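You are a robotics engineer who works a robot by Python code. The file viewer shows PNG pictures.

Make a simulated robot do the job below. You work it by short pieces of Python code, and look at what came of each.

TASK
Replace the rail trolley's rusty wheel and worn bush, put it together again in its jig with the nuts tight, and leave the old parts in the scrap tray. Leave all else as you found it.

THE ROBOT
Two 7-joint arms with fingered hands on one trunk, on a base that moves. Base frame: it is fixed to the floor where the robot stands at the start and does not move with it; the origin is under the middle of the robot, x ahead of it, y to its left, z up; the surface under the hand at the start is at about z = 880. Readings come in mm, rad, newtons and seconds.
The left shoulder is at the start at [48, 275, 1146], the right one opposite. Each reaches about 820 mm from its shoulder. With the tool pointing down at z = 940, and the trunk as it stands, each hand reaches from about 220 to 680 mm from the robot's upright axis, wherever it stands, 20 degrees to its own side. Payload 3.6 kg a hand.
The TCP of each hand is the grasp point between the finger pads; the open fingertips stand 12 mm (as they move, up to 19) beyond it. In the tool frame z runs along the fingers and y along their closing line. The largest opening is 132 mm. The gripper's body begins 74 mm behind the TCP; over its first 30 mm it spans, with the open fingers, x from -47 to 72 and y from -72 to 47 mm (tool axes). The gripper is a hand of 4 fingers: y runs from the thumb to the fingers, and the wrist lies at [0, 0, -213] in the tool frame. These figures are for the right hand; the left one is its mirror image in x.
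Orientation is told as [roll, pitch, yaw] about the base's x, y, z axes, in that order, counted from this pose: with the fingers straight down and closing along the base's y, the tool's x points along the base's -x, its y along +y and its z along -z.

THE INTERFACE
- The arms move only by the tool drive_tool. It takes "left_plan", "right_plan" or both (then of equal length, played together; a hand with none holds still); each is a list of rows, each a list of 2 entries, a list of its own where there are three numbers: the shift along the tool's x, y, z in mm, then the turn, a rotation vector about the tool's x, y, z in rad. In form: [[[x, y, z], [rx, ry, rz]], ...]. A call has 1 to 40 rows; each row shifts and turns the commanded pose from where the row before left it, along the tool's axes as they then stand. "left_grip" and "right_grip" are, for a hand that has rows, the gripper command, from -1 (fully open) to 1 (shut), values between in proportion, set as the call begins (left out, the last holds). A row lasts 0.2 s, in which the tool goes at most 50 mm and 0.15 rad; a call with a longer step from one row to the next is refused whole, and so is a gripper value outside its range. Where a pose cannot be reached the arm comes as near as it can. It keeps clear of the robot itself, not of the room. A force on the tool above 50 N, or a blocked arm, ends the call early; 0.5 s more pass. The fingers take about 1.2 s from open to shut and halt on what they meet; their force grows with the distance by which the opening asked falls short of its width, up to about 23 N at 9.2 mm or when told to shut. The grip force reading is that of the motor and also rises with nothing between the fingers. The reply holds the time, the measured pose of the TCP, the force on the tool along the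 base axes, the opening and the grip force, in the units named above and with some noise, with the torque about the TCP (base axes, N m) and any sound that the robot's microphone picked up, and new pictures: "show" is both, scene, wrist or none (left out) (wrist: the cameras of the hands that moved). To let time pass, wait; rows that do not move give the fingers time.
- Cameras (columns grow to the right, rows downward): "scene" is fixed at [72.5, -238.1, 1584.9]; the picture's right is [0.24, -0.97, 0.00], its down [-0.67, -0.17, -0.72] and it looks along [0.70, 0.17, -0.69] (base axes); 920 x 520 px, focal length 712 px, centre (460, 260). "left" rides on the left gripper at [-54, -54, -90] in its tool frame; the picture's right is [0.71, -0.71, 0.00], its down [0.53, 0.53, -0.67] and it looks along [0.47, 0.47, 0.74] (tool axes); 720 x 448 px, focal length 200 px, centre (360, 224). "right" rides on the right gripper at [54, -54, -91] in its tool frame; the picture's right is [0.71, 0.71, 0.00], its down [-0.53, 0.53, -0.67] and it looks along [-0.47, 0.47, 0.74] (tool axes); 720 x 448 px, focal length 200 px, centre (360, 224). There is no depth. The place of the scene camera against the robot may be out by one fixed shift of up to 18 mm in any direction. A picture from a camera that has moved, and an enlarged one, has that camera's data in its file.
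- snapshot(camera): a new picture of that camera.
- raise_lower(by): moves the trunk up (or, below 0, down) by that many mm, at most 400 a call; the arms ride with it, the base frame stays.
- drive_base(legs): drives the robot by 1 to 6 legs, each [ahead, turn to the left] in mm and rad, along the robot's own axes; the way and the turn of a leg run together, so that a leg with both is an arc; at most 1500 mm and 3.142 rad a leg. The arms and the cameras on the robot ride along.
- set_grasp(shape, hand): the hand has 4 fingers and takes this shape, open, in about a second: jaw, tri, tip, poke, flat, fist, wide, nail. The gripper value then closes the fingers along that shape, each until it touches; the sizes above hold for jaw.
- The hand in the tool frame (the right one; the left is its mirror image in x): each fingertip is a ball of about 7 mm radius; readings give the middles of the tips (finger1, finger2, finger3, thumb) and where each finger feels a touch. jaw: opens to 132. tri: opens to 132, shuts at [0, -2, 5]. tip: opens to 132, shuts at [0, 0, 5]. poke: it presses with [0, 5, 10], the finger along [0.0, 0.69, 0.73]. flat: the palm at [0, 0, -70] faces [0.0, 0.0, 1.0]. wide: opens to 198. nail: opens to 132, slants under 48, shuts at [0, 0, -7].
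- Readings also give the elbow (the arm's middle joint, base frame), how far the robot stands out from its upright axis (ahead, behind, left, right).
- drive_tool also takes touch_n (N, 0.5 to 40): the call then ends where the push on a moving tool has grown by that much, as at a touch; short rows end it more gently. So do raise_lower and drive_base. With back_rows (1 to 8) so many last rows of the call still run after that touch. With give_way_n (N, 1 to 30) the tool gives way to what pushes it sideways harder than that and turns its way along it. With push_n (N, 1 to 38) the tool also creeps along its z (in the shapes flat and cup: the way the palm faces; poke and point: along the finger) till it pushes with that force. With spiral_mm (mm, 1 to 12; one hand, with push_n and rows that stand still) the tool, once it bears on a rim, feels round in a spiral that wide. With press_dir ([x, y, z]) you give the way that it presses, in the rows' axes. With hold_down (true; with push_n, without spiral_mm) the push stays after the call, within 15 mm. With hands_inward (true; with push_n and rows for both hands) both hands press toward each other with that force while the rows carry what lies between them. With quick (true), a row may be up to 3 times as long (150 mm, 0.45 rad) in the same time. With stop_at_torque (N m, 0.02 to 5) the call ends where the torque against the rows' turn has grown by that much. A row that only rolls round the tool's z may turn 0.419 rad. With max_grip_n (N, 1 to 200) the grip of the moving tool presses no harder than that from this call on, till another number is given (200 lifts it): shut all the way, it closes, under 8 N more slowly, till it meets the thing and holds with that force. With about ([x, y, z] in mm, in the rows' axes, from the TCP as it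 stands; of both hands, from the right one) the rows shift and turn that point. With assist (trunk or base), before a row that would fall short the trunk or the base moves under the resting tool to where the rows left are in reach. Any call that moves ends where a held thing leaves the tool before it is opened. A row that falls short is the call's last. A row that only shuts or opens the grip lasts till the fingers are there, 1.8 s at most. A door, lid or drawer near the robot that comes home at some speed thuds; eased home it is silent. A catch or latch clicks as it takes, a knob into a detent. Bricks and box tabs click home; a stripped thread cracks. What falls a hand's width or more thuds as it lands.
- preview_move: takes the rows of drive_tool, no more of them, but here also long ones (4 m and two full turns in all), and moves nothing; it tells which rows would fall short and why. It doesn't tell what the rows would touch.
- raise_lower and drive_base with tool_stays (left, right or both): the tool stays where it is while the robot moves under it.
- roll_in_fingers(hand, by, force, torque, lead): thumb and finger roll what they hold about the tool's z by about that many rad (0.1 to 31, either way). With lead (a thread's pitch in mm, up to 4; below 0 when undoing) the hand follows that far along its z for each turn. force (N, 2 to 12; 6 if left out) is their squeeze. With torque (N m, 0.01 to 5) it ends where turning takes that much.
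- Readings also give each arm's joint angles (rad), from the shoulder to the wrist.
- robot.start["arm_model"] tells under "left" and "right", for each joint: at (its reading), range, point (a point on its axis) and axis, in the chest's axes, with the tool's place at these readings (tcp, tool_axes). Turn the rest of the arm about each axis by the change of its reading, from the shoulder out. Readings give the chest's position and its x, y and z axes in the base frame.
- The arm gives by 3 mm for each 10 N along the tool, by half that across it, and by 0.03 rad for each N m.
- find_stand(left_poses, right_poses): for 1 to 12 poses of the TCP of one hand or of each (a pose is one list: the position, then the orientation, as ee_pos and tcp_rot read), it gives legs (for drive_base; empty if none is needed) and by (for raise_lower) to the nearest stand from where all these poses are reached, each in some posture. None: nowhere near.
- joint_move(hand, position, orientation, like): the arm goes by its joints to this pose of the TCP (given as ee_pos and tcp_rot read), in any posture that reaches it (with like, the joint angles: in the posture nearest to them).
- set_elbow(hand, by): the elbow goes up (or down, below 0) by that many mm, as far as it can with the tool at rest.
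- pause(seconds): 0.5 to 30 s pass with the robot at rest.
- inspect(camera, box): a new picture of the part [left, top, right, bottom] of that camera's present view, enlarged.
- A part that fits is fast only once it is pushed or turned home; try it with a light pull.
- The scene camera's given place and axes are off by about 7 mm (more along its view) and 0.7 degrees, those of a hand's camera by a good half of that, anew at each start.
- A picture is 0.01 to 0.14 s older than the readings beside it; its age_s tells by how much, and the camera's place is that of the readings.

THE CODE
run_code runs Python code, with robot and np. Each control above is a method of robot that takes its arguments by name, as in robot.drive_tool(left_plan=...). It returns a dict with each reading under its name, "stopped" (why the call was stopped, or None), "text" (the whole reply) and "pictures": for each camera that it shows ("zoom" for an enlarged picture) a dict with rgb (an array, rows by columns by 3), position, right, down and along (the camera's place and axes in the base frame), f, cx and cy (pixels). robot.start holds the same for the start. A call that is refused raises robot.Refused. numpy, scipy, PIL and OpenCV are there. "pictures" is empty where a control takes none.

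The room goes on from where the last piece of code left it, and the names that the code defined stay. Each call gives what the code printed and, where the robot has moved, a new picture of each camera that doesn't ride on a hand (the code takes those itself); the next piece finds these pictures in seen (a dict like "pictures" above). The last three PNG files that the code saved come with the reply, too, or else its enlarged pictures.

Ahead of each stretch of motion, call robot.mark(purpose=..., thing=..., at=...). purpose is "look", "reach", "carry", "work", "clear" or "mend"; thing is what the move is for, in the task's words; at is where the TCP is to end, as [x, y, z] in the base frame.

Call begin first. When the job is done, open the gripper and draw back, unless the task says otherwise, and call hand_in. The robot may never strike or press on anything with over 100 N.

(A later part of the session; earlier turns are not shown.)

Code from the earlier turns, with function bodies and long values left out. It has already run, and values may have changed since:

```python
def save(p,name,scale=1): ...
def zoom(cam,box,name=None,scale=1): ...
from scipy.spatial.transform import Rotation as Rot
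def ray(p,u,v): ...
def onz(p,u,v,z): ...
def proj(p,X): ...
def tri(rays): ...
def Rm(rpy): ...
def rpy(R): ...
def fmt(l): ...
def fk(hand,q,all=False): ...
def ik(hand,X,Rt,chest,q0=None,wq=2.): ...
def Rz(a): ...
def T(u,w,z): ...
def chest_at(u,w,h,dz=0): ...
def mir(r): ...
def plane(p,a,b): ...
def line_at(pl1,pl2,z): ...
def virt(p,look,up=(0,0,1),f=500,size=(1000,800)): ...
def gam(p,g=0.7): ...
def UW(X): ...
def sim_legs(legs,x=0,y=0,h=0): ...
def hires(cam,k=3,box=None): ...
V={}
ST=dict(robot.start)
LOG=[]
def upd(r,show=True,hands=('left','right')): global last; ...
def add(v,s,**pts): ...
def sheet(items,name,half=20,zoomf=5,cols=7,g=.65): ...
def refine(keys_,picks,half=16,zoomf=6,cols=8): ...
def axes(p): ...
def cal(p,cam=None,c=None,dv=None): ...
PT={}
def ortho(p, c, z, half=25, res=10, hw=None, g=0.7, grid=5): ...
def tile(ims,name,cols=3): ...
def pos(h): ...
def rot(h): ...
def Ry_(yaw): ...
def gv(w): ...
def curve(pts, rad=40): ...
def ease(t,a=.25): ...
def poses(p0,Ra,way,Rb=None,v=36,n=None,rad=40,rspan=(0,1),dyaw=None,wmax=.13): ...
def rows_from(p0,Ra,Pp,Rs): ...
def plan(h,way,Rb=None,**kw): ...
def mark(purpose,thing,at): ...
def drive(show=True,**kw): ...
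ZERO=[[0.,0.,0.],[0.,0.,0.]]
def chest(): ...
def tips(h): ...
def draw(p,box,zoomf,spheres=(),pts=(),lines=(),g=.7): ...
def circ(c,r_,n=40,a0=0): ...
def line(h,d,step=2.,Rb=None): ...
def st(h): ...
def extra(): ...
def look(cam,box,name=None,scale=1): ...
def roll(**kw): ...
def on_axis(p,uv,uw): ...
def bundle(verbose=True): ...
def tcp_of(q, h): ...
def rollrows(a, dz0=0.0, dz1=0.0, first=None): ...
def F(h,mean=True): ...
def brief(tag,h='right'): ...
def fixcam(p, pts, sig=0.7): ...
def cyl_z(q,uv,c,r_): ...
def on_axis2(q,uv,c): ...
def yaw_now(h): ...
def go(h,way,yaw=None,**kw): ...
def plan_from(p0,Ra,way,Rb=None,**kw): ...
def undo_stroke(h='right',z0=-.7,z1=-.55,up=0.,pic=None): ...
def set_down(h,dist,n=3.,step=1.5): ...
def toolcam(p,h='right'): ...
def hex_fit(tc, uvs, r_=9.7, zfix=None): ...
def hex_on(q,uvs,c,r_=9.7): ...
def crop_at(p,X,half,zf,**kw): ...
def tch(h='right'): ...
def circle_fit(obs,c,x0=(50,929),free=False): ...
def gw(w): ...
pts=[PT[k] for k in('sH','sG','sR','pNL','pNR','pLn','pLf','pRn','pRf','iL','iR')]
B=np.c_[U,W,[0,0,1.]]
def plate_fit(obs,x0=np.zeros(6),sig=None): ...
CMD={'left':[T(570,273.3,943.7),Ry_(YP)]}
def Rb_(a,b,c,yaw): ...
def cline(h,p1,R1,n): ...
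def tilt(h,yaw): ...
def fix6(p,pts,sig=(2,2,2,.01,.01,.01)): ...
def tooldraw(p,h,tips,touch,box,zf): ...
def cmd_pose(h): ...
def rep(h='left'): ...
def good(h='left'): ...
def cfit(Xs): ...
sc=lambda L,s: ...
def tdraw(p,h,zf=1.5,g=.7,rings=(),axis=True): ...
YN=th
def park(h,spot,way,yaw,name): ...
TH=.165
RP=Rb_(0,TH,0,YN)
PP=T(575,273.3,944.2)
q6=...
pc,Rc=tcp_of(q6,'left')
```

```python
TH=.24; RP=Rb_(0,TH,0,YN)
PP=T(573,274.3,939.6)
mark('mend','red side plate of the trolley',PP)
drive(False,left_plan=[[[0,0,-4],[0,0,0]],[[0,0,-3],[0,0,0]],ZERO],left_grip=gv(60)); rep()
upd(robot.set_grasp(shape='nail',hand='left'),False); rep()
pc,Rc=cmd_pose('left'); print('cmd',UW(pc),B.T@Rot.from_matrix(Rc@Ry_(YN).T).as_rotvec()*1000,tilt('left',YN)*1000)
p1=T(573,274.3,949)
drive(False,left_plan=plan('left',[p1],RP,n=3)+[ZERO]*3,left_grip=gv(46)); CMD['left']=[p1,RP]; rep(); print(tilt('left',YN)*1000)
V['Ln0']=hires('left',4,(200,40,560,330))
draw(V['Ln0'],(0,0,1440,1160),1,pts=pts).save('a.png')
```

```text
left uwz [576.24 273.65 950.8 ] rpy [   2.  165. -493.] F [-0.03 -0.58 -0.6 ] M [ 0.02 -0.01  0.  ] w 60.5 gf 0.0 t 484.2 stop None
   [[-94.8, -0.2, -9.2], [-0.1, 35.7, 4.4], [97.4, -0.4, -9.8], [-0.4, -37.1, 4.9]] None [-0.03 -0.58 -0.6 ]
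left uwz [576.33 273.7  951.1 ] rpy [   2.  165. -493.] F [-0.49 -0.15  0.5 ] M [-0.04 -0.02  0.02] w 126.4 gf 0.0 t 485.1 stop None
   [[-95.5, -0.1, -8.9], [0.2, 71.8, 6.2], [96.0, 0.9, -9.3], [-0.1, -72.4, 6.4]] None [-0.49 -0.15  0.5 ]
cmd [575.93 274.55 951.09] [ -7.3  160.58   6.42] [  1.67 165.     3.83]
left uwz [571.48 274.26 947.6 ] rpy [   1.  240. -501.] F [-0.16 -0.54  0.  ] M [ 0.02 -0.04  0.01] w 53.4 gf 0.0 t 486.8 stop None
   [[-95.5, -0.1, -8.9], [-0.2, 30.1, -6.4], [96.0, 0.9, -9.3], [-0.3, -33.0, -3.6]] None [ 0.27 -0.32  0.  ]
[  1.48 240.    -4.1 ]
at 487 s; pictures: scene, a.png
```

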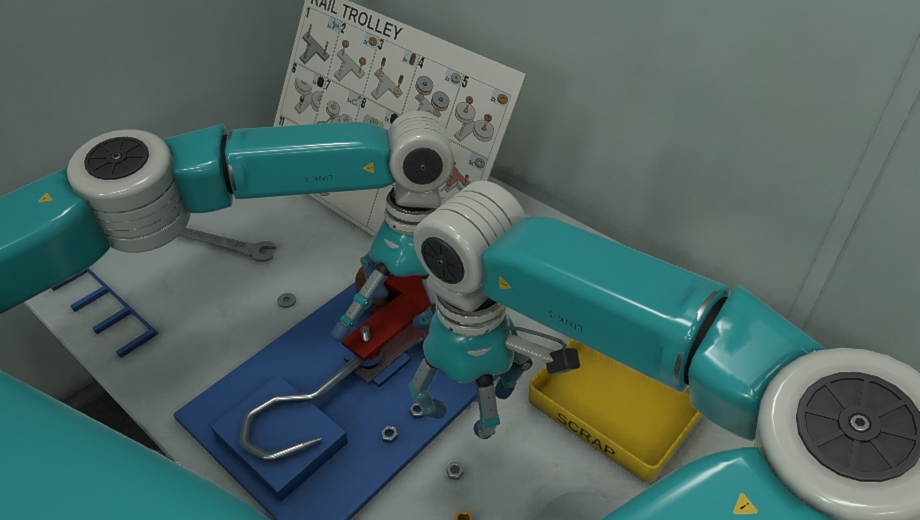

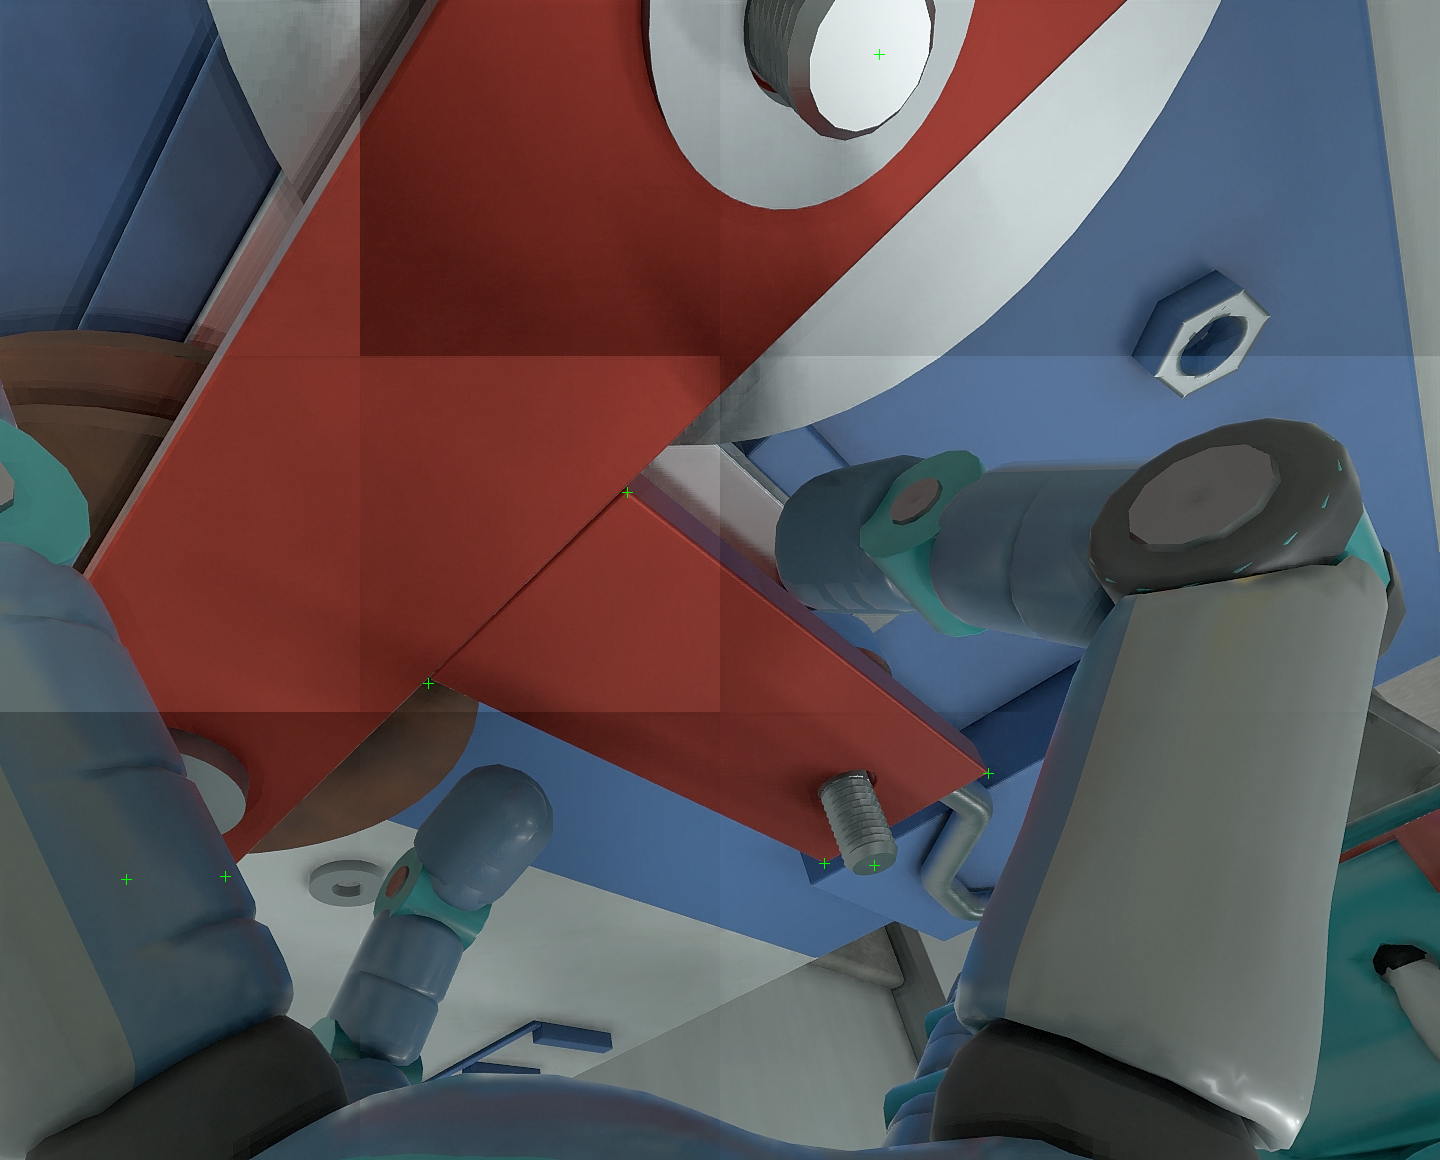

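```python
q6=fix6(V['Ln0'],[(PT['sH'],(874,861)),(PT['sG'],(872,58)),(PT['pNL'],(825,861)),(PT['pNR'],(987,772)),(PT['iL'],(430,680)),(PT['iR'],(626,491))])
pc,Rc=tcp_of(q6,'left'); print('tcp rel. trolley',UW(pc),B.T@Rot.from_matrix(Rc@Ry_(YN).T).as_rotvec()*1000,q6['res'])
dz=938.8-pc[2]; du=573.-UW(pc)[0]
tgt=CMD['left'][0]+T(du,0,dz); print(UW(tgt))
mark('reach','red side plate of the trolley',T(573,274,938.8))
drive(False,left_plan=cline('left',tgt,RP,3)+[ZERO]); rep()
if abs(F('left')[2])<2.5:
    drive(False,left_plan=[ZERO]*2,left_grip=gv(28),max_grip_n=7.5); rep()
    drive(False,left_plan=[ZERO]*4); rep()
V['Ln1']=hires('left',4,(200,40,560,330))
tooldraw(V['Ln1'],'left',ST['left_fingertips'],last.get('left_touch') or [],(0,0,1440,1160),1).save('a.png')
V['Sn1']=look('scene',[310,250,450,390]); draw(V['Sn1'],(0,0,V['Sn1']['rgb'].shape[1],V['Sn1']['rgb'].shape[0]),2,pts=pts,g=.6).save('c.png')
```

```text
tcp rel. trolley [572.31 275.07 948.07] [  2.88 237.38  -5.85] [-0.07  0.25 -0.04  0.01 -0.09  0.03  0.08 -0.23  0.02 -0.01  0.11 -0.04]
[573.69 274.3  939.73]
left uwz [573.52 274.68 940.4 ] rpy [   3.  240. -501.] F [-0.47 -0.6   0.2 ] M [-0.01  0.    0.01] w 47.6 gf 0.0 t 487.9 stop None
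   [[-95.5, -0.1, -8.9], [-0.2, 30.1, -6.4], [96.0, 0.9, -9.3], [0.2, -30.4, -6.7]] None [-0.47 -0.6   0.2 ]
left uwz [572.95 274.48 943.3 ] rpy [  -1.  233. -499.] F [ 0.1  -0.18  4.4 ] M [-0.02 -0.03  0.  ] w 35.9 gf 7.6 t 489.4 stop None
   [[-85.9, 0.3, -2.0], [-0.1, 22.9, -7.6], [86.8, -0.2, -2.1], [-0.3, -24.6, -6.8]] [None, [-0.9, 19.9, -2.5], None, [-0.1, -19.8, -3.1]] [ 0.05 -1.    4.92]
left uwz [573.03 274.53 943.4 ] rpy [  -1.  233. -499.] F [ 0.93 -1.09  4.2 ] M [ 0.   -0.01  0.02] w 35.9 gf 7.0 t 490.4 stop None
   [[-84.2, 0.2, 0.8], [-0.1, 22.9, -7.6], [75.8, 0.3, 3.7], [-0.3, -24.6, -6.8]] [None, [-1.3, 19.9, -1.8], None, [-0.5, -20.6, -1.5]] [ 0.26 -0.56  8.76]
at 490 s; pictures: scene, a.png, c.png
```

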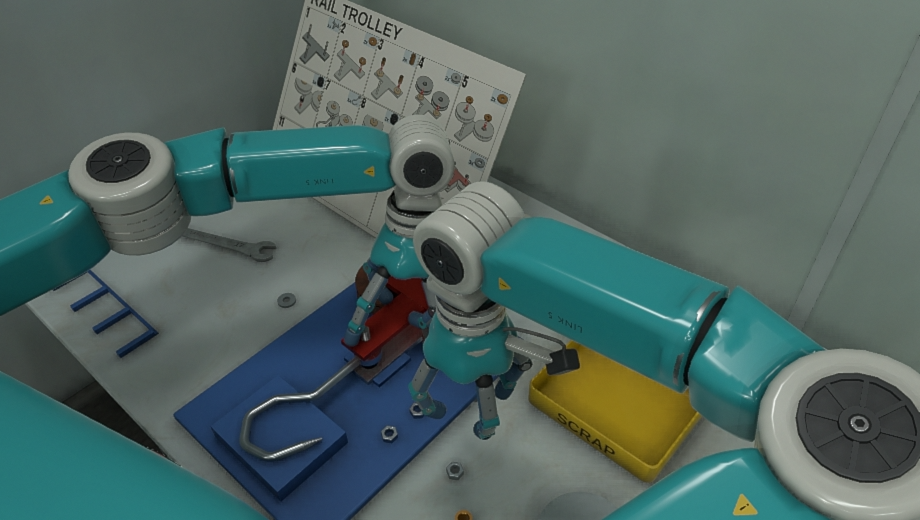

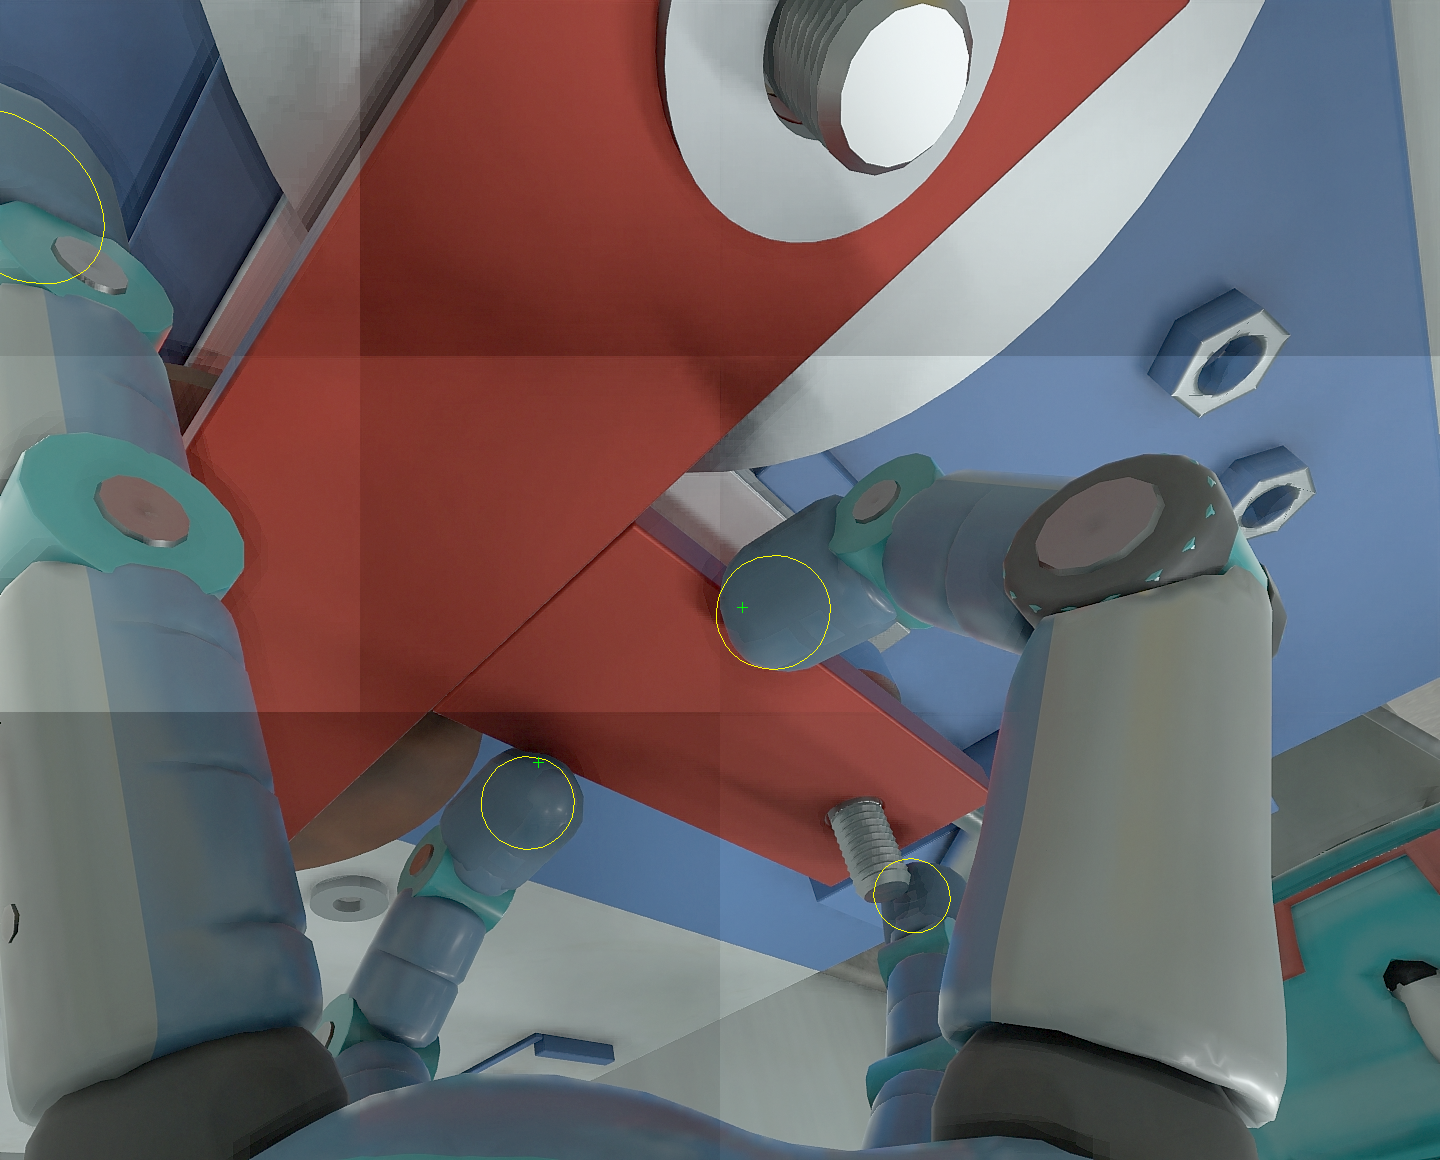

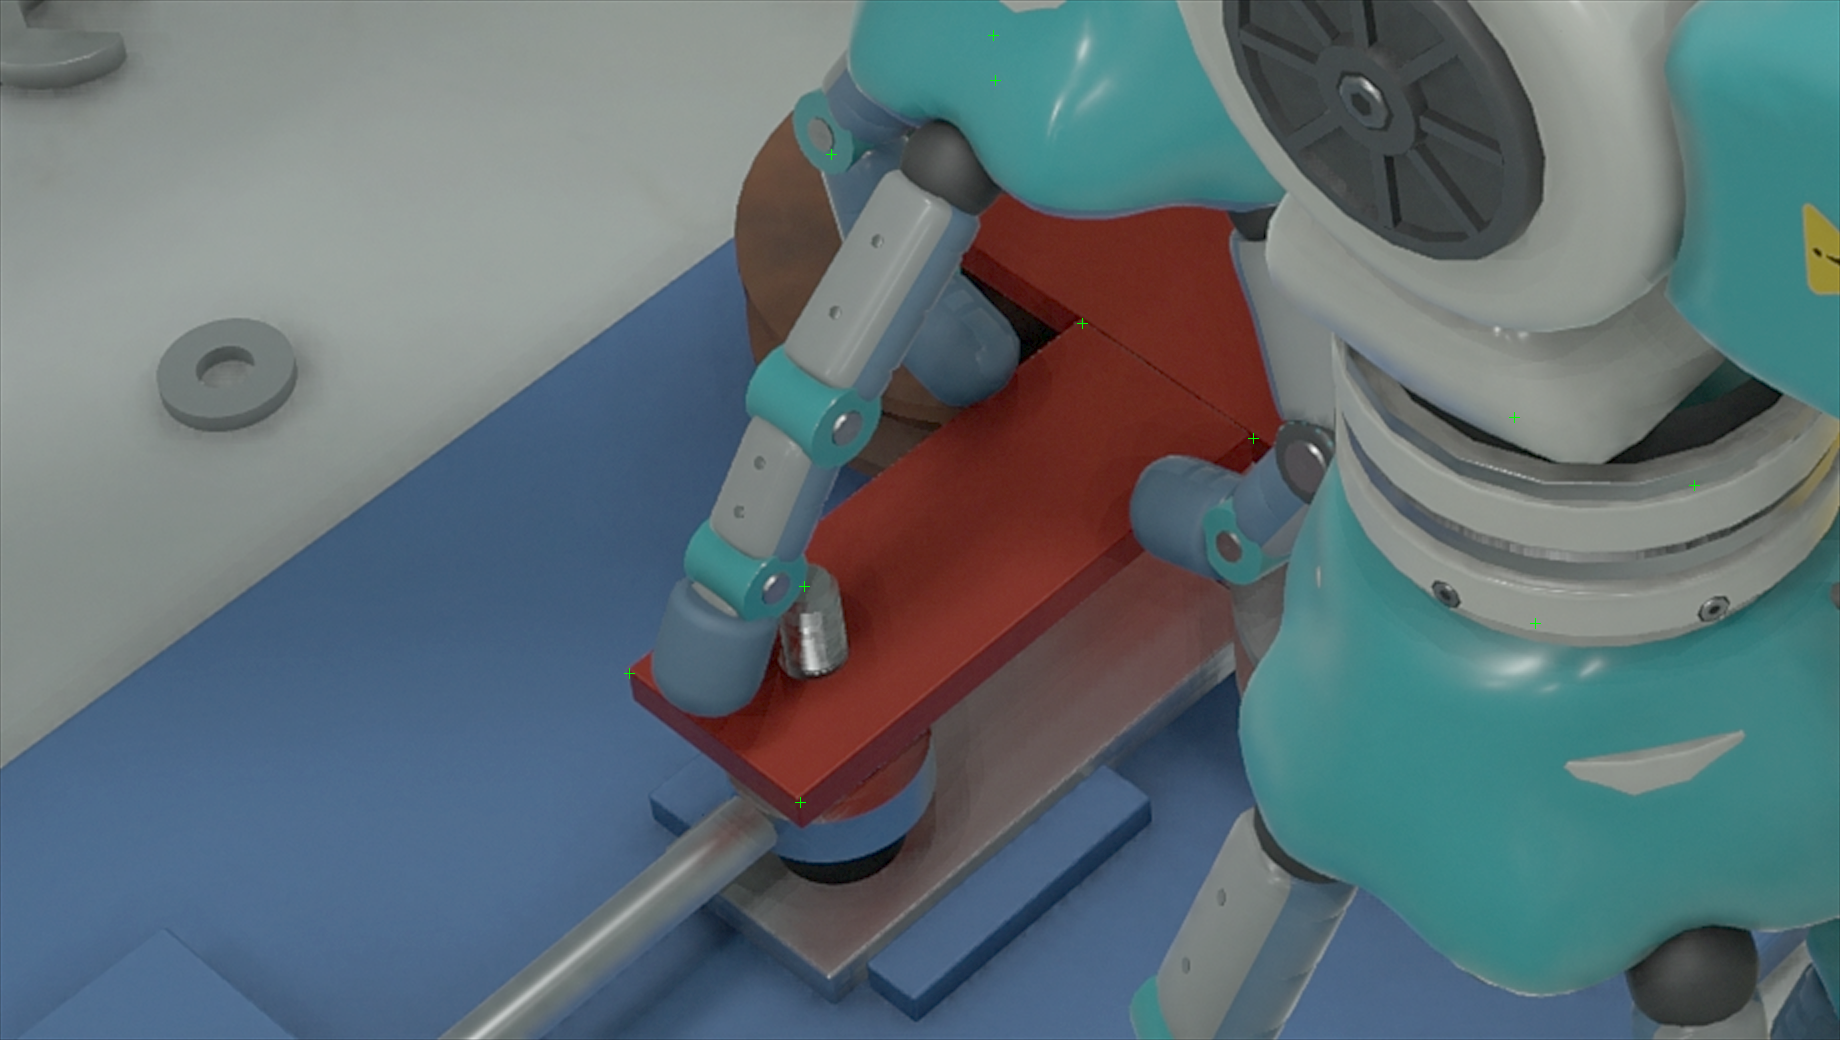

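```python
for i,l in enumerate(LOG):
    for h in('left','right'):
        if l.get(h+'_finger_force',0)>2.5 and h+'_mean force' in l:
            n=sum(1 for t in (l.get(h+'_touch') or []) if t)
            tp=np.array(l[h+'_fingertips']); wt=-tp[3,1]+(tp[1,1] if l[h+'_shape'] in('nail','tip') else (abs(tp[0,0])+tp[1,1]+abs(tp[2,0]))/3)-14
            print(i,h[0],l[h+'_shape'],'gf',l[h+'_finger_force'],'n',n,'w',l[h+'_grip_width'],'wt',round(wt,1),'F',l[h+'_force'],'mean',l[h+'_mean force'],'z',l[h+'_ee_pos'][2])
print(robot.start['text'][:3000])
```

```text
6 r nail gf 23.4 n 2 w 15.6 wt 17.8 F [-0.3, 0.7, 0.5] mean [-0.37, 0.21, 0.18] z 949.4
8 r nail gf 23.1 n 2 w 11.9 wt 12.1 F [-0.1, 1.2, 0.0] mean [-0.13, 0.5, 0.58] z 952.8
25 r nail gf 23.5 n 2 w 9.9 wt 10.3 F [1.0, -2.2, -1.0] mean [1.6, -1.85, -0.75] z 964.2
28 r nail gf 23.2 n 2 w 11.9 wt 11.8 F [0.2, -0.7, 0.4] mean [1.07, 0.0, -0.27] z 961.2
31 r nail gf 6.3 n 2 w 12.1 wt 12.0 F [-0.4, 0.5, -0.8] mean [-0.11, 0.07, 0.0] z 904.9
41 r jaw gf 22.5 n 4 w 25.5 wt 6.4 F [-1.3, 2.1, 1.5] mean [-0.17, 1.76, 0.46] z 960.7
56 r jaw gf 17.6 n 0 w 36.2 wt 27.3 F [0.1, 0.3, 0.1] mean [0.1, -0.05, 1.39] z 903.5
61 r jaw gf 6.3 n 4 w 12.0 wt 7.2 F [0.2, -0.2, 3.6] mean [-0.1, 0.07, 2.03] z 961.8
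65 r jaw gf 16.3 n 1 w 19.1 wt 13.9 F [0.6, 2.3, 0.9] mean [-0.21, -0.19, 0.54] z 961.4
85 r jaw gf 6.5 n 0 w 43.2 wt 44.1 F [-0.7, -0.3, -0.4] mean [0.16, 0.08, 0.02] z 963.2
86 r jaw gf 19.8 n 0 w 13.9 wt 8.6 F [0.7, 0.7, 2.4] mean [0.34, 0.01, 0.36] z 963.1
91 r nail gf 23.2 n 2 w 13.3 wt 10.3 F [0.5, 0.2, 0.7] mean [-0.13, -0.02, 0.16] z 956.0
94 r nail gf 7.4 n 2 w 14.1 wt 12.4 F [-0.3, 2.4, -0.1] mean [0.05, 0.63, 0.03] z 955.4
99 r tip gf 12.0 n 2 w 13.0 wt 10.1 F [0.6, 0.7, 0.9] mean [-0.1, 0.16, 0.33] z 964.9
102 r tri gf 3.4 n 0 w 40.1 wt 36.6 F [-0.2, 0.3, -0.6] mean [0.12, 0.04, -0.18] z 964.2
103 r tri gf 13.6 n 4 w 14.5 wt 10.4 F [1.1, -2.1, -0.6] mean [0.22, -0.14, 0.17] z 964.2
105 r tri gf 13.9 n 4 w 12.9 wt 6.1 F [1.2, 1.9, -0.8] mean [0.12, 1.35, 0.5] z 967.0
107 r tri gf 13.2 n 4 w 12.4 wt 10.2 F [0.1, -0.3, 0.0] mean [0.0, 0.14, 0.15] z 964.2
112 r tri gf 13.3 n 4 w 12.2 wt 10.6 F [0.2, -0.2, 0.0] mean [0.1, -0.02, 0.13] z 963.9
122 r nail gf 14.0 n 2 w 14.3 wt 11.3 F [-0.3, 0.1, 0.2] mean [-0.18, -0.15, 0.04] z 952.1
130 l jaw gf 20.0 n 2 w 50.0 wt 50.7 F [11.1, 4.7, 2.5] mean [13.49, 5.1, 4.79] z 946.0
137 l wide gf 14.2 n 3 w 82.5 wt 81.7 F [-3.4, -5.6, 2.2] mean [0.23, -0.58, -0.3] z 942.9
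138 l wide gf 14.1 n 4 w 63.2 wt 63.8 F [-3.9, -6.8, -2.1] mean [-3.82, -6.5, -2.0] z 939.3
139 l wide gf 14.1 n 4 w 63.2 wt 63.8 F [-3.6, -6.8, -1.1] mean [-3.75, -6.61, -1.51] z 939.2
140 l wide gf 13.5 n 4 w 63.2 wt 63.4 F [-2.9, -1.6, -2.6] mean [-1.18, -1.45, -0.93] z 940.0
144 l wide gf 4.7 n 4 w 69.6 wt 68.7 F [-1.2, 0.5, -0.6] mean [-0.3, 1.09, 0.35] z 948.5
145 l wide gf 5.6 n 4 w 69.7 wt 68.7 F [-0.2, 0.2, 1.1] mean [0.35, 1.32, 0.86] z 948.6
146 l wide gf 14.4 n 4 w 69.9 wt 66.9 F [-0.6, 0.2, 0.8] mean [0.04, 0.62, 0.29] z 948.5
152 l wide gf 3.1 n 2 w 69.3 wt 70.3 F [1.1, 0.1, -0.3] mean [-0.15, -0.19, 0.55] z 944.0
153 l wide gf 4.6 n 0 w 69.3 wt 65.8 F [-1.6, -0.5, 3.6] mean [-0.44, -0.08, 1.92] z 946.6
154 l wide gf 5.9 n 4 w 68.4 wt 66.8 F [-1.1, -0.9, 1.3] mean [-0.89, -0.21, 2.66] z 945.3
155 l wide gf 15.3 n 0 w 68.2 wt 63.8 F [-1.6, 1.6, 6.6] mean [-0.88, -0.31, 3.6] z 946.5
163 l nail gf 4.5 n 2 w 20.4 wt 18.8 F [0.0, -0.9, 2.0] mean [0.05, -0.03, 2.81] z 946.7
169 l tip gf 7.2 n 2 w 31.6 wt 30.1 F [-0.6, 0.1, 2.1] mean [0.29, -0.07, 0.93] z 945.5
170 l tip gf 18.2 n 0 w 13.1 wt -6.6 F [-0.3, 0.5, 0.0] mean [0.4, 0.15, 5.96] z 954.0
173 l tip gf 6.3 n 0 w 37.6 wt 30.7 F [1.1, -1.8, 17.3] mean [0.32, -0.94, 5.02] z 948.0
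174 l tip gf 5.4 n 2 w 37.5 wt 30.7 F [-0.6, -1.0, 5.0] mean [0.62, -1.44, 11.0] z 948.0
179 l nail gf 7.6 n 2 w 35.9 wt 33.5 F [0.0, -0.2, 4.4] mean [-0.43, -0.9, 4.92] z 943.3
180 l nail gf 7.0 n 2 w 35.9 wt 33.5 F [0.3, -1.4, 4.2] mean [-0.04, -0.61, 8.76] z 943.4
time_s: 0.0
left_ee_pos: [433.4, 145.1, 1142.6]
left_tcp_rot: [0.0, 0.0, 0.001]
left_force: [0.2, 0.1, -0.6]
left_moment: [-0.01, 0.03, -0.01]
left_grip_width: 131.8
left_finger_force: 0.1
left_shape: jaw
left_fingertips: [[-73.3, -0.1, 5.3], [-0.2, 72.7, 5.1], [73.3, -0.5, 5.5], [0.0, -73.3, 4.4]]
left_joint angles: [1.785, 0.857, -1.016, 1.623, -1.229, 1.92, -0.319]
left_elbow: [321.4, 390.5, 1248.6]
right_ee_pos: [450.7, -174.2, 1136.0]
right_tcp_rot: [0.0, 0.0, 0.001]
right_force: [0.4, -0.8, -0.3]
right_moment: [-0.03, -0.04, -0.02]
right_grip_width: 132.0
right_finger_force: 0.1
right_shape: jaw
right_fingertips: [[71.7, -0.1, 4.8], [0.3, 72.3, 4.5], [-71.8, -0.1, 5.3], [0.6, -72.4, 5.0]]
right_joint angles: [1.847, 0.951, -1.173, 1.595, -1.185, 1.833, 2.688]
right_elbow: [303.8, -411.3, 1264.9]
trunk travel left (down, up): [-400.0, 276.0]
robot x, y, heading: [-1.7, -1.5, 0.002]
stands out: [531.0, 257.0, 460.0, 477.0]
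chest position: [8.6, 0.1, 1122.8]
chest axes: [[0.9992, 0.0, -0.039], [0.0, 1.0, 0.0], [0.039, 0.0, 0.9992]]
at 490 s; pictures: none, as the robot has not moved
```

```python
mark('mend','red side plate of the trolley',T(573,274,938.8))
drive(False,left_plan=[ZERO]*4,left_grip=gv(28),max_grip_n=3); rep()
drive(False,left_plan=[ZERO]*3); rep()
```

```text
left uwz [573.9  273.98 941.2 ] rpy [   1.  235. -499.] F [-0.63 -1.14  9.6 ] M [0.01 0.02 0.09] w 36.4 gf 2.9 t 491.7 stop None
   [[-86.5, -0.3, -2.6], [0.0, 24.2, -8.7], [84.4, -0.4, -1.1], [-0.3, -24.6, -6.8]] None [-0.11 -0.91  7.16]
left uwz [573.85 274.07 941.2 ] rpy [   1.  235. -499.] F [-1.3  -1.39  2.9 ] M [-0.06 -0.09  0.03] w 36.4 gf 2.9 t 492.6 stop None
   [[-89.3, 0.3, -3.0], [0.0, 24.2, -8.7], [86.3, -0.1, -2.6], [-0.3, -24.6, -6.8]] [None, None, None, [0.1, -19.7, -2.3]] [-1.43 -0.62  6.05]
at 493 s; pictures: scene
```

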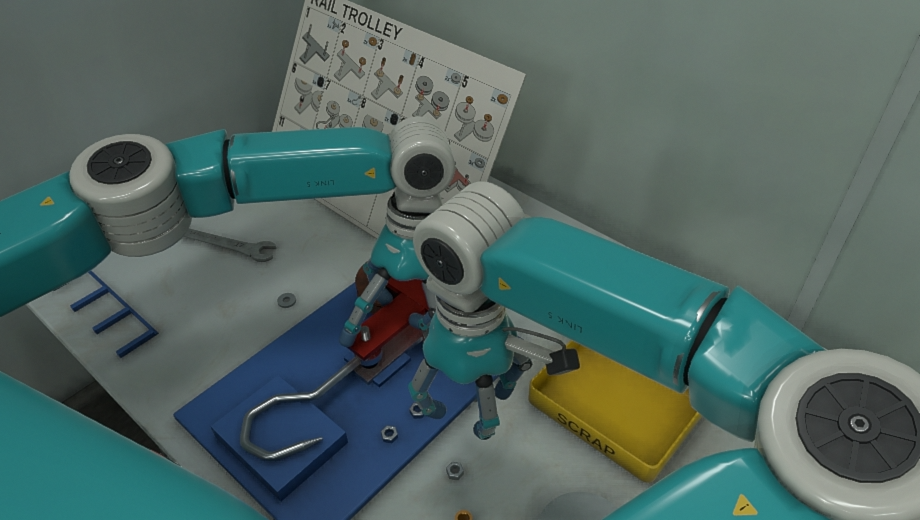

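```python
TH=.05; RP=Rb_(0,TH,0,YN)
PP=T(557.5,274,937)
mark('mend','red side plate of the trolley',PP)
p1=T(565,274,958)
drive(False,left_plan=[ZERO]+cline('left',p1,Rb_(0,.12,0,YN),4),left_grip=gv(50),max_grip_n=200); rep()
upd(robot.set_grasp(shape='wide',hand='left'),False); rep()
drive(False,left_plan=cline('left',T(557.5,274,945),RP,3)+cline('left',T(557.5,274,939),RP,2)+[ZERO],left_grip=gw(184)); rep(); print(tilt('left',YN)*1000)
V['Lc0']=hires('left',4,(200,40,560,330))
draw(V['Lc0'],(0,0,1440,1160),1,pts=pts).save('a.png')
```

```text
left uwz [564.49 274.56 957.5 ] rpy [   1.  123. -498.] F [-0.33  0.39  0.  ] M [-0.01  0.    0.01] w 50.0 gf 0.1 t 494.5 stop None
   [[-96.3, -0.6, -9.8], [0.1, 30.8, -6.6], [94.7, -0.3, -9.2], [-0.2, -31.3, -6.3]] None [-0.33  0.39  0.  ]
left uwz [564.31 274.46 957.5 ] rpy [   1.  125. -498.] F [-0.15  0.49 -0.3 ] M [-0.01  0.02  0.  ] w 191.3 gf 0.0 t 495.4 stop None
   [[-103.4, 0.4, -15.8], [-0.4, 101.7, -14.5], [103.3, -0.3, -15.6], [0.3, -101.6, -15.0]] None [-0.15  0.49 -0.3 ]
left uwz [557.17 275.25 938.2 ] rpy [   4.   50. -502.] F [-0.37  0.26 -1.  ] M [-0.02  0.05  0.02] w 185.1 gf 0.1 t 497.1 stop None
   [[-98.5, 0.4, -10.7], [0.5, 97.0, -9.8], [98.6, -0.3, -11.8], [0.6, -98.1, -12.3]] None [-0.37  0.26 -1.  ]
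[ 4.12 49.99 -5.1 ]
at 497 s; pictures: scene, a.png
```

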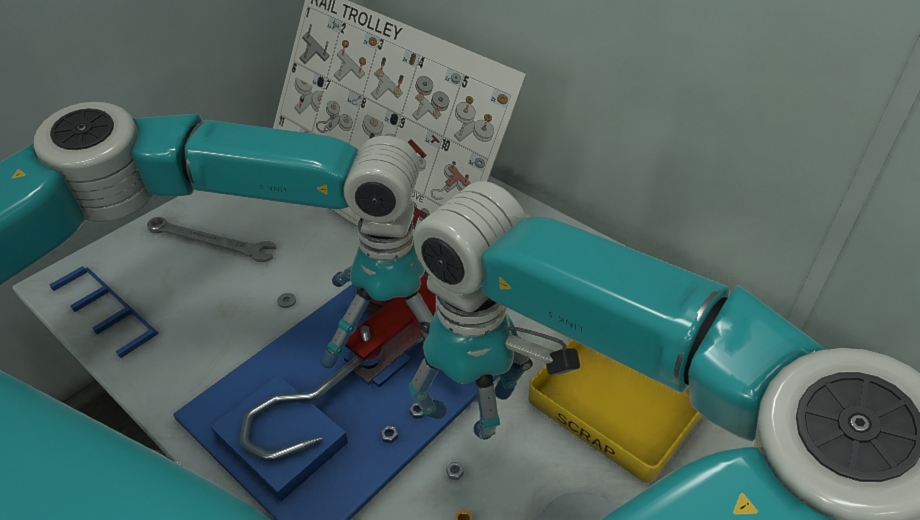

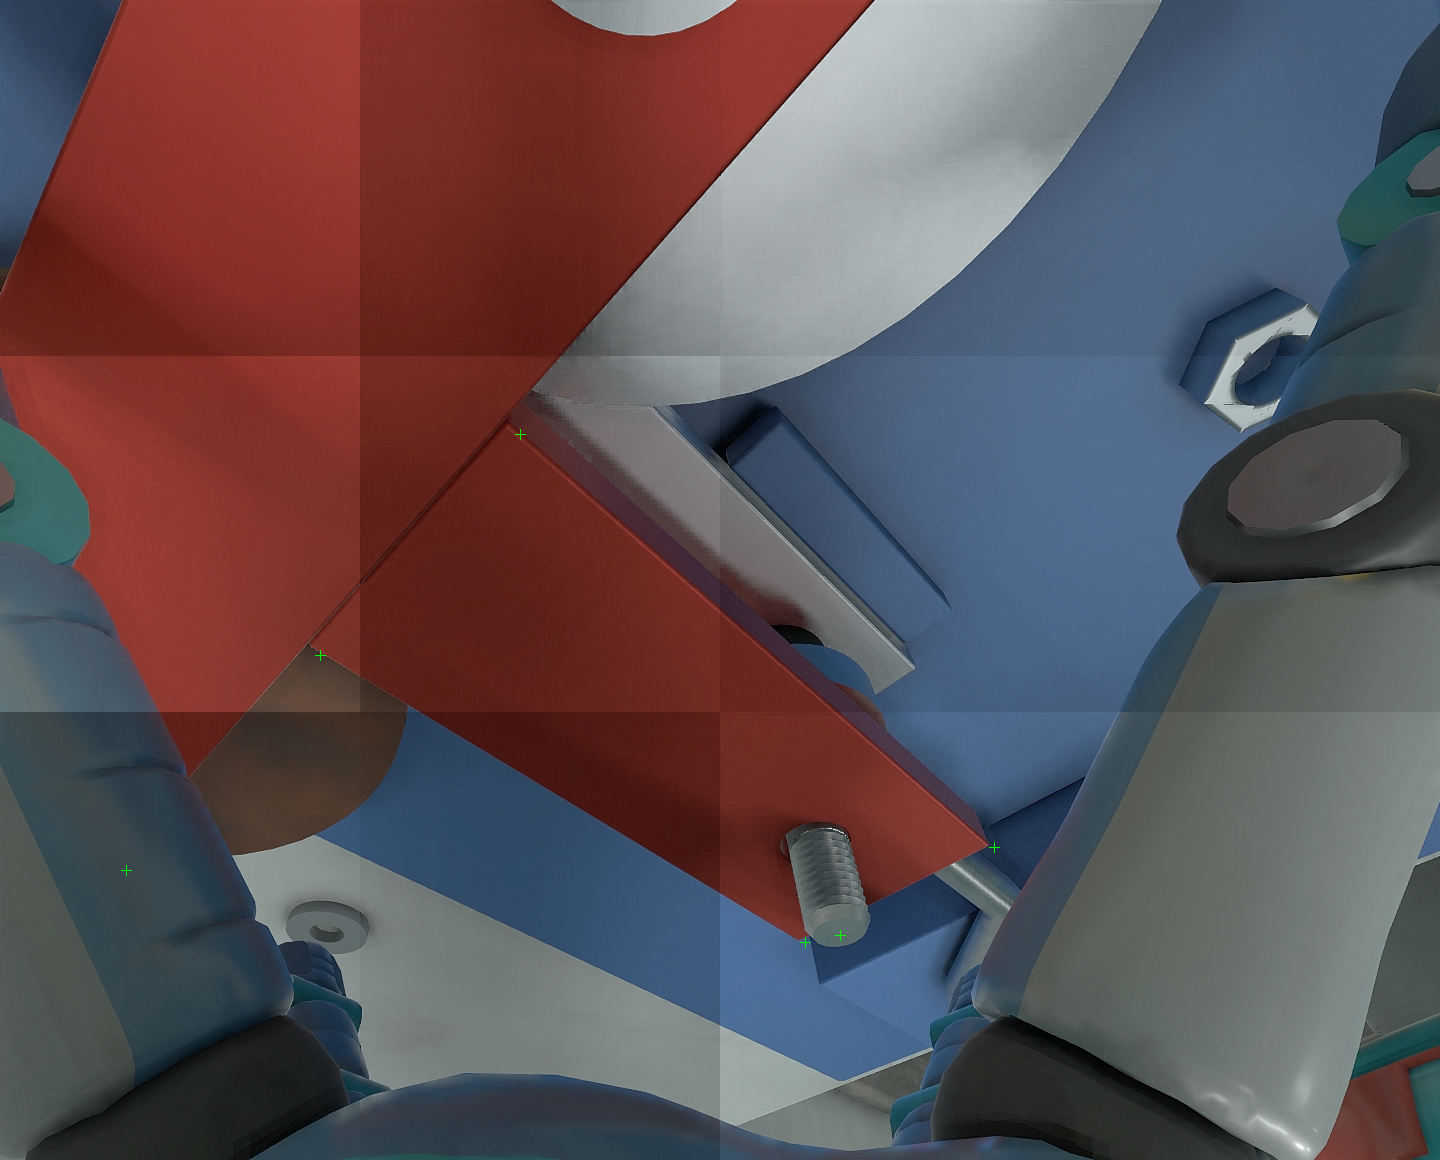

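```python
q6=fix6(V['Lc0'],[(PT['sH'],(838,932)),(PT['pNL'],(803,939)),(PT['pNR'],(987,845)),(PT['iL'],(309,645)),(PT['iR'],(507,425))])
pc,Rc=tcp_of(q6,'left'); print('tcp rel. trolley',UW(pc),B.T@Rot.from_matrix(Rc@Ry_(YN).T).as_rotvec()*1000,q6['res'])
u_,w_,z_=UW(pc)
tgt=CMD['left'][0]+T(556-u_,np.clip(274.3-w_,-1.5,1.5),936.3-z_); print(UW(tgt))
mark('reach','red side plate of the trolley',T(556,274,936.3))
drive(False,left_plan=cline('left',tgt,RP,2)+[ZERO],left_grip=gw(55),max_grip_n=5); rep()
for i in range(10):
    if len(tch('left'))==4 and ST['left_finger_force']>3 or ST['left_grip_width']<62: break
    upd(robot.pause(seconds=.8),False); rep()
upd(robot.pause(seconds=.5),False); rep()
V['Lc1']=hires('left',4,(200,0,560,330))
tooldraw(V['Lc1'],'left',ST['left_fingertips'],last.get('left_touch') or [],(0,0,1440,1320),1).save('a.png')
V['Rc1']=look('right',[215,200,345,300]); draw(V['Rc1'],(0,0,V['Rc1']['rgb'].shape[1],V['Rc1']['rgb'].shape[0]),2,pts=pts,g=.6).save('b.png')
V['Sc1']=look('scene',[310,250,450,390]); draw(V['Sc1'],(0,0,V['Sc1']['rgb'].shape[1],V['Sc1']['rgb'].shape[0]),2,pts=pts,g=.6).save('c.png')
```

```text
tcp rel. trolley [555.96 274.06 937.64] [ 1.72 48.19 -4.38] [-0.55 -0.07 -0.44  0.14  0.64 -0.26  0.15  0.4   0.16 -0.2 ]
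[557.54 274.24 937.66]
left uwz [555.81 274.4  937.8 ] rpy [   2.   40. -500.] F [ 0.72 -0.07  1.3 ] M [-0.04 -0.27  0.02] w 72.5 gf 4.6 t 502.7 stop None
   [[-83.1, -0.3, 0.1], [0.3, 15.9, 3.3], [63.9, -0.1, 3.9], [-0.2, -29.1, 2.6]] [[-79.4, 0.6, -11.0], [0.0, 18.8, -1.3], [62.6, 0.8, -1.2], None] [ 0.72 -0.07  1.3 ]
left uwz [555.85 274.54 937.7 ] rpy [   4.   40. -500.] F [-0.01  0.45  1.8 ] M [-0.02 -0.36  0.03] w 72.4 gf 5.0 t 503.5 stop None
   [[-81.7, -0.1, -0.6], [0.3, 15.9, 3.3], [63.9, -0.1, 3.9], [-0.2, -29.1, 2.6]] [[-77.9, 0.0, -10.8], [0.6, 19.4, -1.7], [64.3, -0.3, -2.1], None] [0.73 0.06 1.47]
left uwz [555.85 274.54 937.7 ] rpy [   4.   40. -500.] F [0.66 0.25 1.5 ] M [ 0.01 -0.36  0.02] w 72.4 gf 4.7 t 504.3 stop None
   [[-81.7, -0.1, -0.6], [0.3, 15.9, 3.3], [63.9, -0.1, 3.9], [-0.2, -29.1, 2.6]] [[-76.6, -0.2, -10.2], [0.0, 18.8, -2.2], [63.8, 0.3, -2.3], None] [-0.15  0.08  1.44]
left uwz [555.85 274.54 937.7 ] rpy [   4.   40. -500.] F [0.08 0.27 1.3 ] M [-0.03 -0.34  0.  ] w 72.4 gf 4.6 t 505.1 stop None
   [[-81.7, -0.1, -0.6], [0.3, 15.9, 3.3], [63.9, -0.1, 3.9], [-0.2, -29.1, 2.6]] [[-78.7, -0.1, -11.0], [-0.5, 19.3, -2.0], [64.6, 0.1, -2.2], None] [0.35 0.36 1.18]
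left uwz [555.85 274.54 937.7 ] rpy [   4.   40. -500.] F [ 0.41 -0.12  2.1 ] M [-0.   -0.31  0.  ] w 72.4 gf 4.7 t 505.9 stop None
   [[-81.7, -0.1, -0.6], [0.3, 15.9, 3.3], [63.9, -0.1, 3.9], [-0.2, -29.1, 2.6]] [[-78.2, 0.5, -10.9], [0.5, 18.7, -1.9], [63.9, -0.5, -2.2], None] [0.58 0.03 1.34]
left uwz [555.85 274.54 937.7 ] rpy [   4.   40. -500.] F [1.02 0.21 0.6 ] M [-0.01 -0.34  0.03] w 72.4 gf 4.5 t 506.8 stop None
   [[-81.7, -0.1, -0.6], [0.3, 15.9, 3.3], [63.9, -0.1, 3.9], [-0.2, -29.1, 2.6]] [[-77.8, -0.2, -11.1], [-0.1, 18.7, -2.0], [63.7, -0.2, -2.2], None] [0.22 0.38 1.27]
left uwz [555.85 274.54 937.7 ] rpy [   4.   40. -500.] F [ 1.26 -0.23  0.8 ] M [-0.02 -0.35  0.02] w 72.4 gf 5.9 t 507.6 stop None
   [[-81.7, -0.1, -0.6], [0.3, 15.9, 3.3], [63.9, -0.1, 3.9], [-0.2, -29.1, 2.6]] [[-78.2, 0.1, -10.6], [-0.1, 18.5, -1.6], [64.0, 1.0, -2.1], None] [0.67 0.31 1.61]
left uwz [555.85 274.54 937.7 ] rpy [   4.   40. -500.] F [0.75 0.29 1.5 ] M [-0.02 -0.33  0.02] w 72.4 gf 5.0 t 508.4 stop None
   [[-81.7, -0.1, -0.6], [0.3, 15.9, 3.3], [63.9, -0.1, 3.9], [-0.2, -29.1, 2.6]] [[-77.8, 0.2, -10.9], [-0.9, 19.1, -2.3], [63.6, 0.5, -2.4], None] [0.43 0.11 0.96]
left uwz [555.85 274.54 937.7 ] rpy [   4.   40. -500.] F [ 1.   -0.37  1.6 ] M [-0.02 -0.34  0.03] w 72.4 gf 5.2 t 509.2 stop None
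   [[-81.7, -0.1, -0.6], [0.3, 15.9, 3.3], [63.9, -0.1, 3.9], [-0.2, -29.1, 2.6]] [[-78.2, 0.0, -11.2], [0.6, 19.1, -2.1], [64.2, -0.3, -1.5], None] [0.48 0.29 1.49]
left uwz [555.85 274.54 937.7 ] rpy [   4.   40. -500.] F [0.18 0.1  1.  ] M [-0.04 -0.28  0.03] w 72.4 gf 4.5 t 510.0 stop None
   [[-81.7, -0.1, -0.6], [0.3, 15.9, 3.3], [63.9, -0.1, 3.9], [-0.2, -29.1, 2.6]] [[-78.1, 0.3, -10.8], [-0.3, 19.0, -2.2], [64.2, 1.0, -1.9], None] [0.26 0.15 1.7 ]
left uwz [555.85 274.54 937.7 ] rpy [   4.   40. -500.] F [ 0.36 -0.03  1.2 ] M [-0.   -0.35  0.  ] w 72.4 gf 4.7 t 510.8 stop None
   [[-81.7, -0.1, -0.6], [0.3, 15.9, 3.3], [63.9, -0.1, 3.9], [-0.2, -29.1, 2.6]] [[-77.4, 0.4, -10.9], [-0.1, 18.4, -1.9], [64.2, -0.2, -2.3], None] [0.56 0.03 1.33]
left uwz [555.85 274.54 937.7 ] rpy [   4.   40. -500.] F [0.21 0.45 1.2 ] M [-0.02 -0.35  0.03] w 72.4 gf 4.4 t 511.3 stop None
   [[-81.7, -0.1, -0.6], [0.3, 15.9, 3.3], [63.9, -0.1, 3.9], [-0.2, -29.1, 2.6]] [[-77.7, 0.6, -11.3], [-0.1, 18.4, -1.0], [62.9, 0.6, -2.5], None] [ 0.34 -0.11  1.36]
at 515 s; pictures: scene, a.png, b.png, c.png
```

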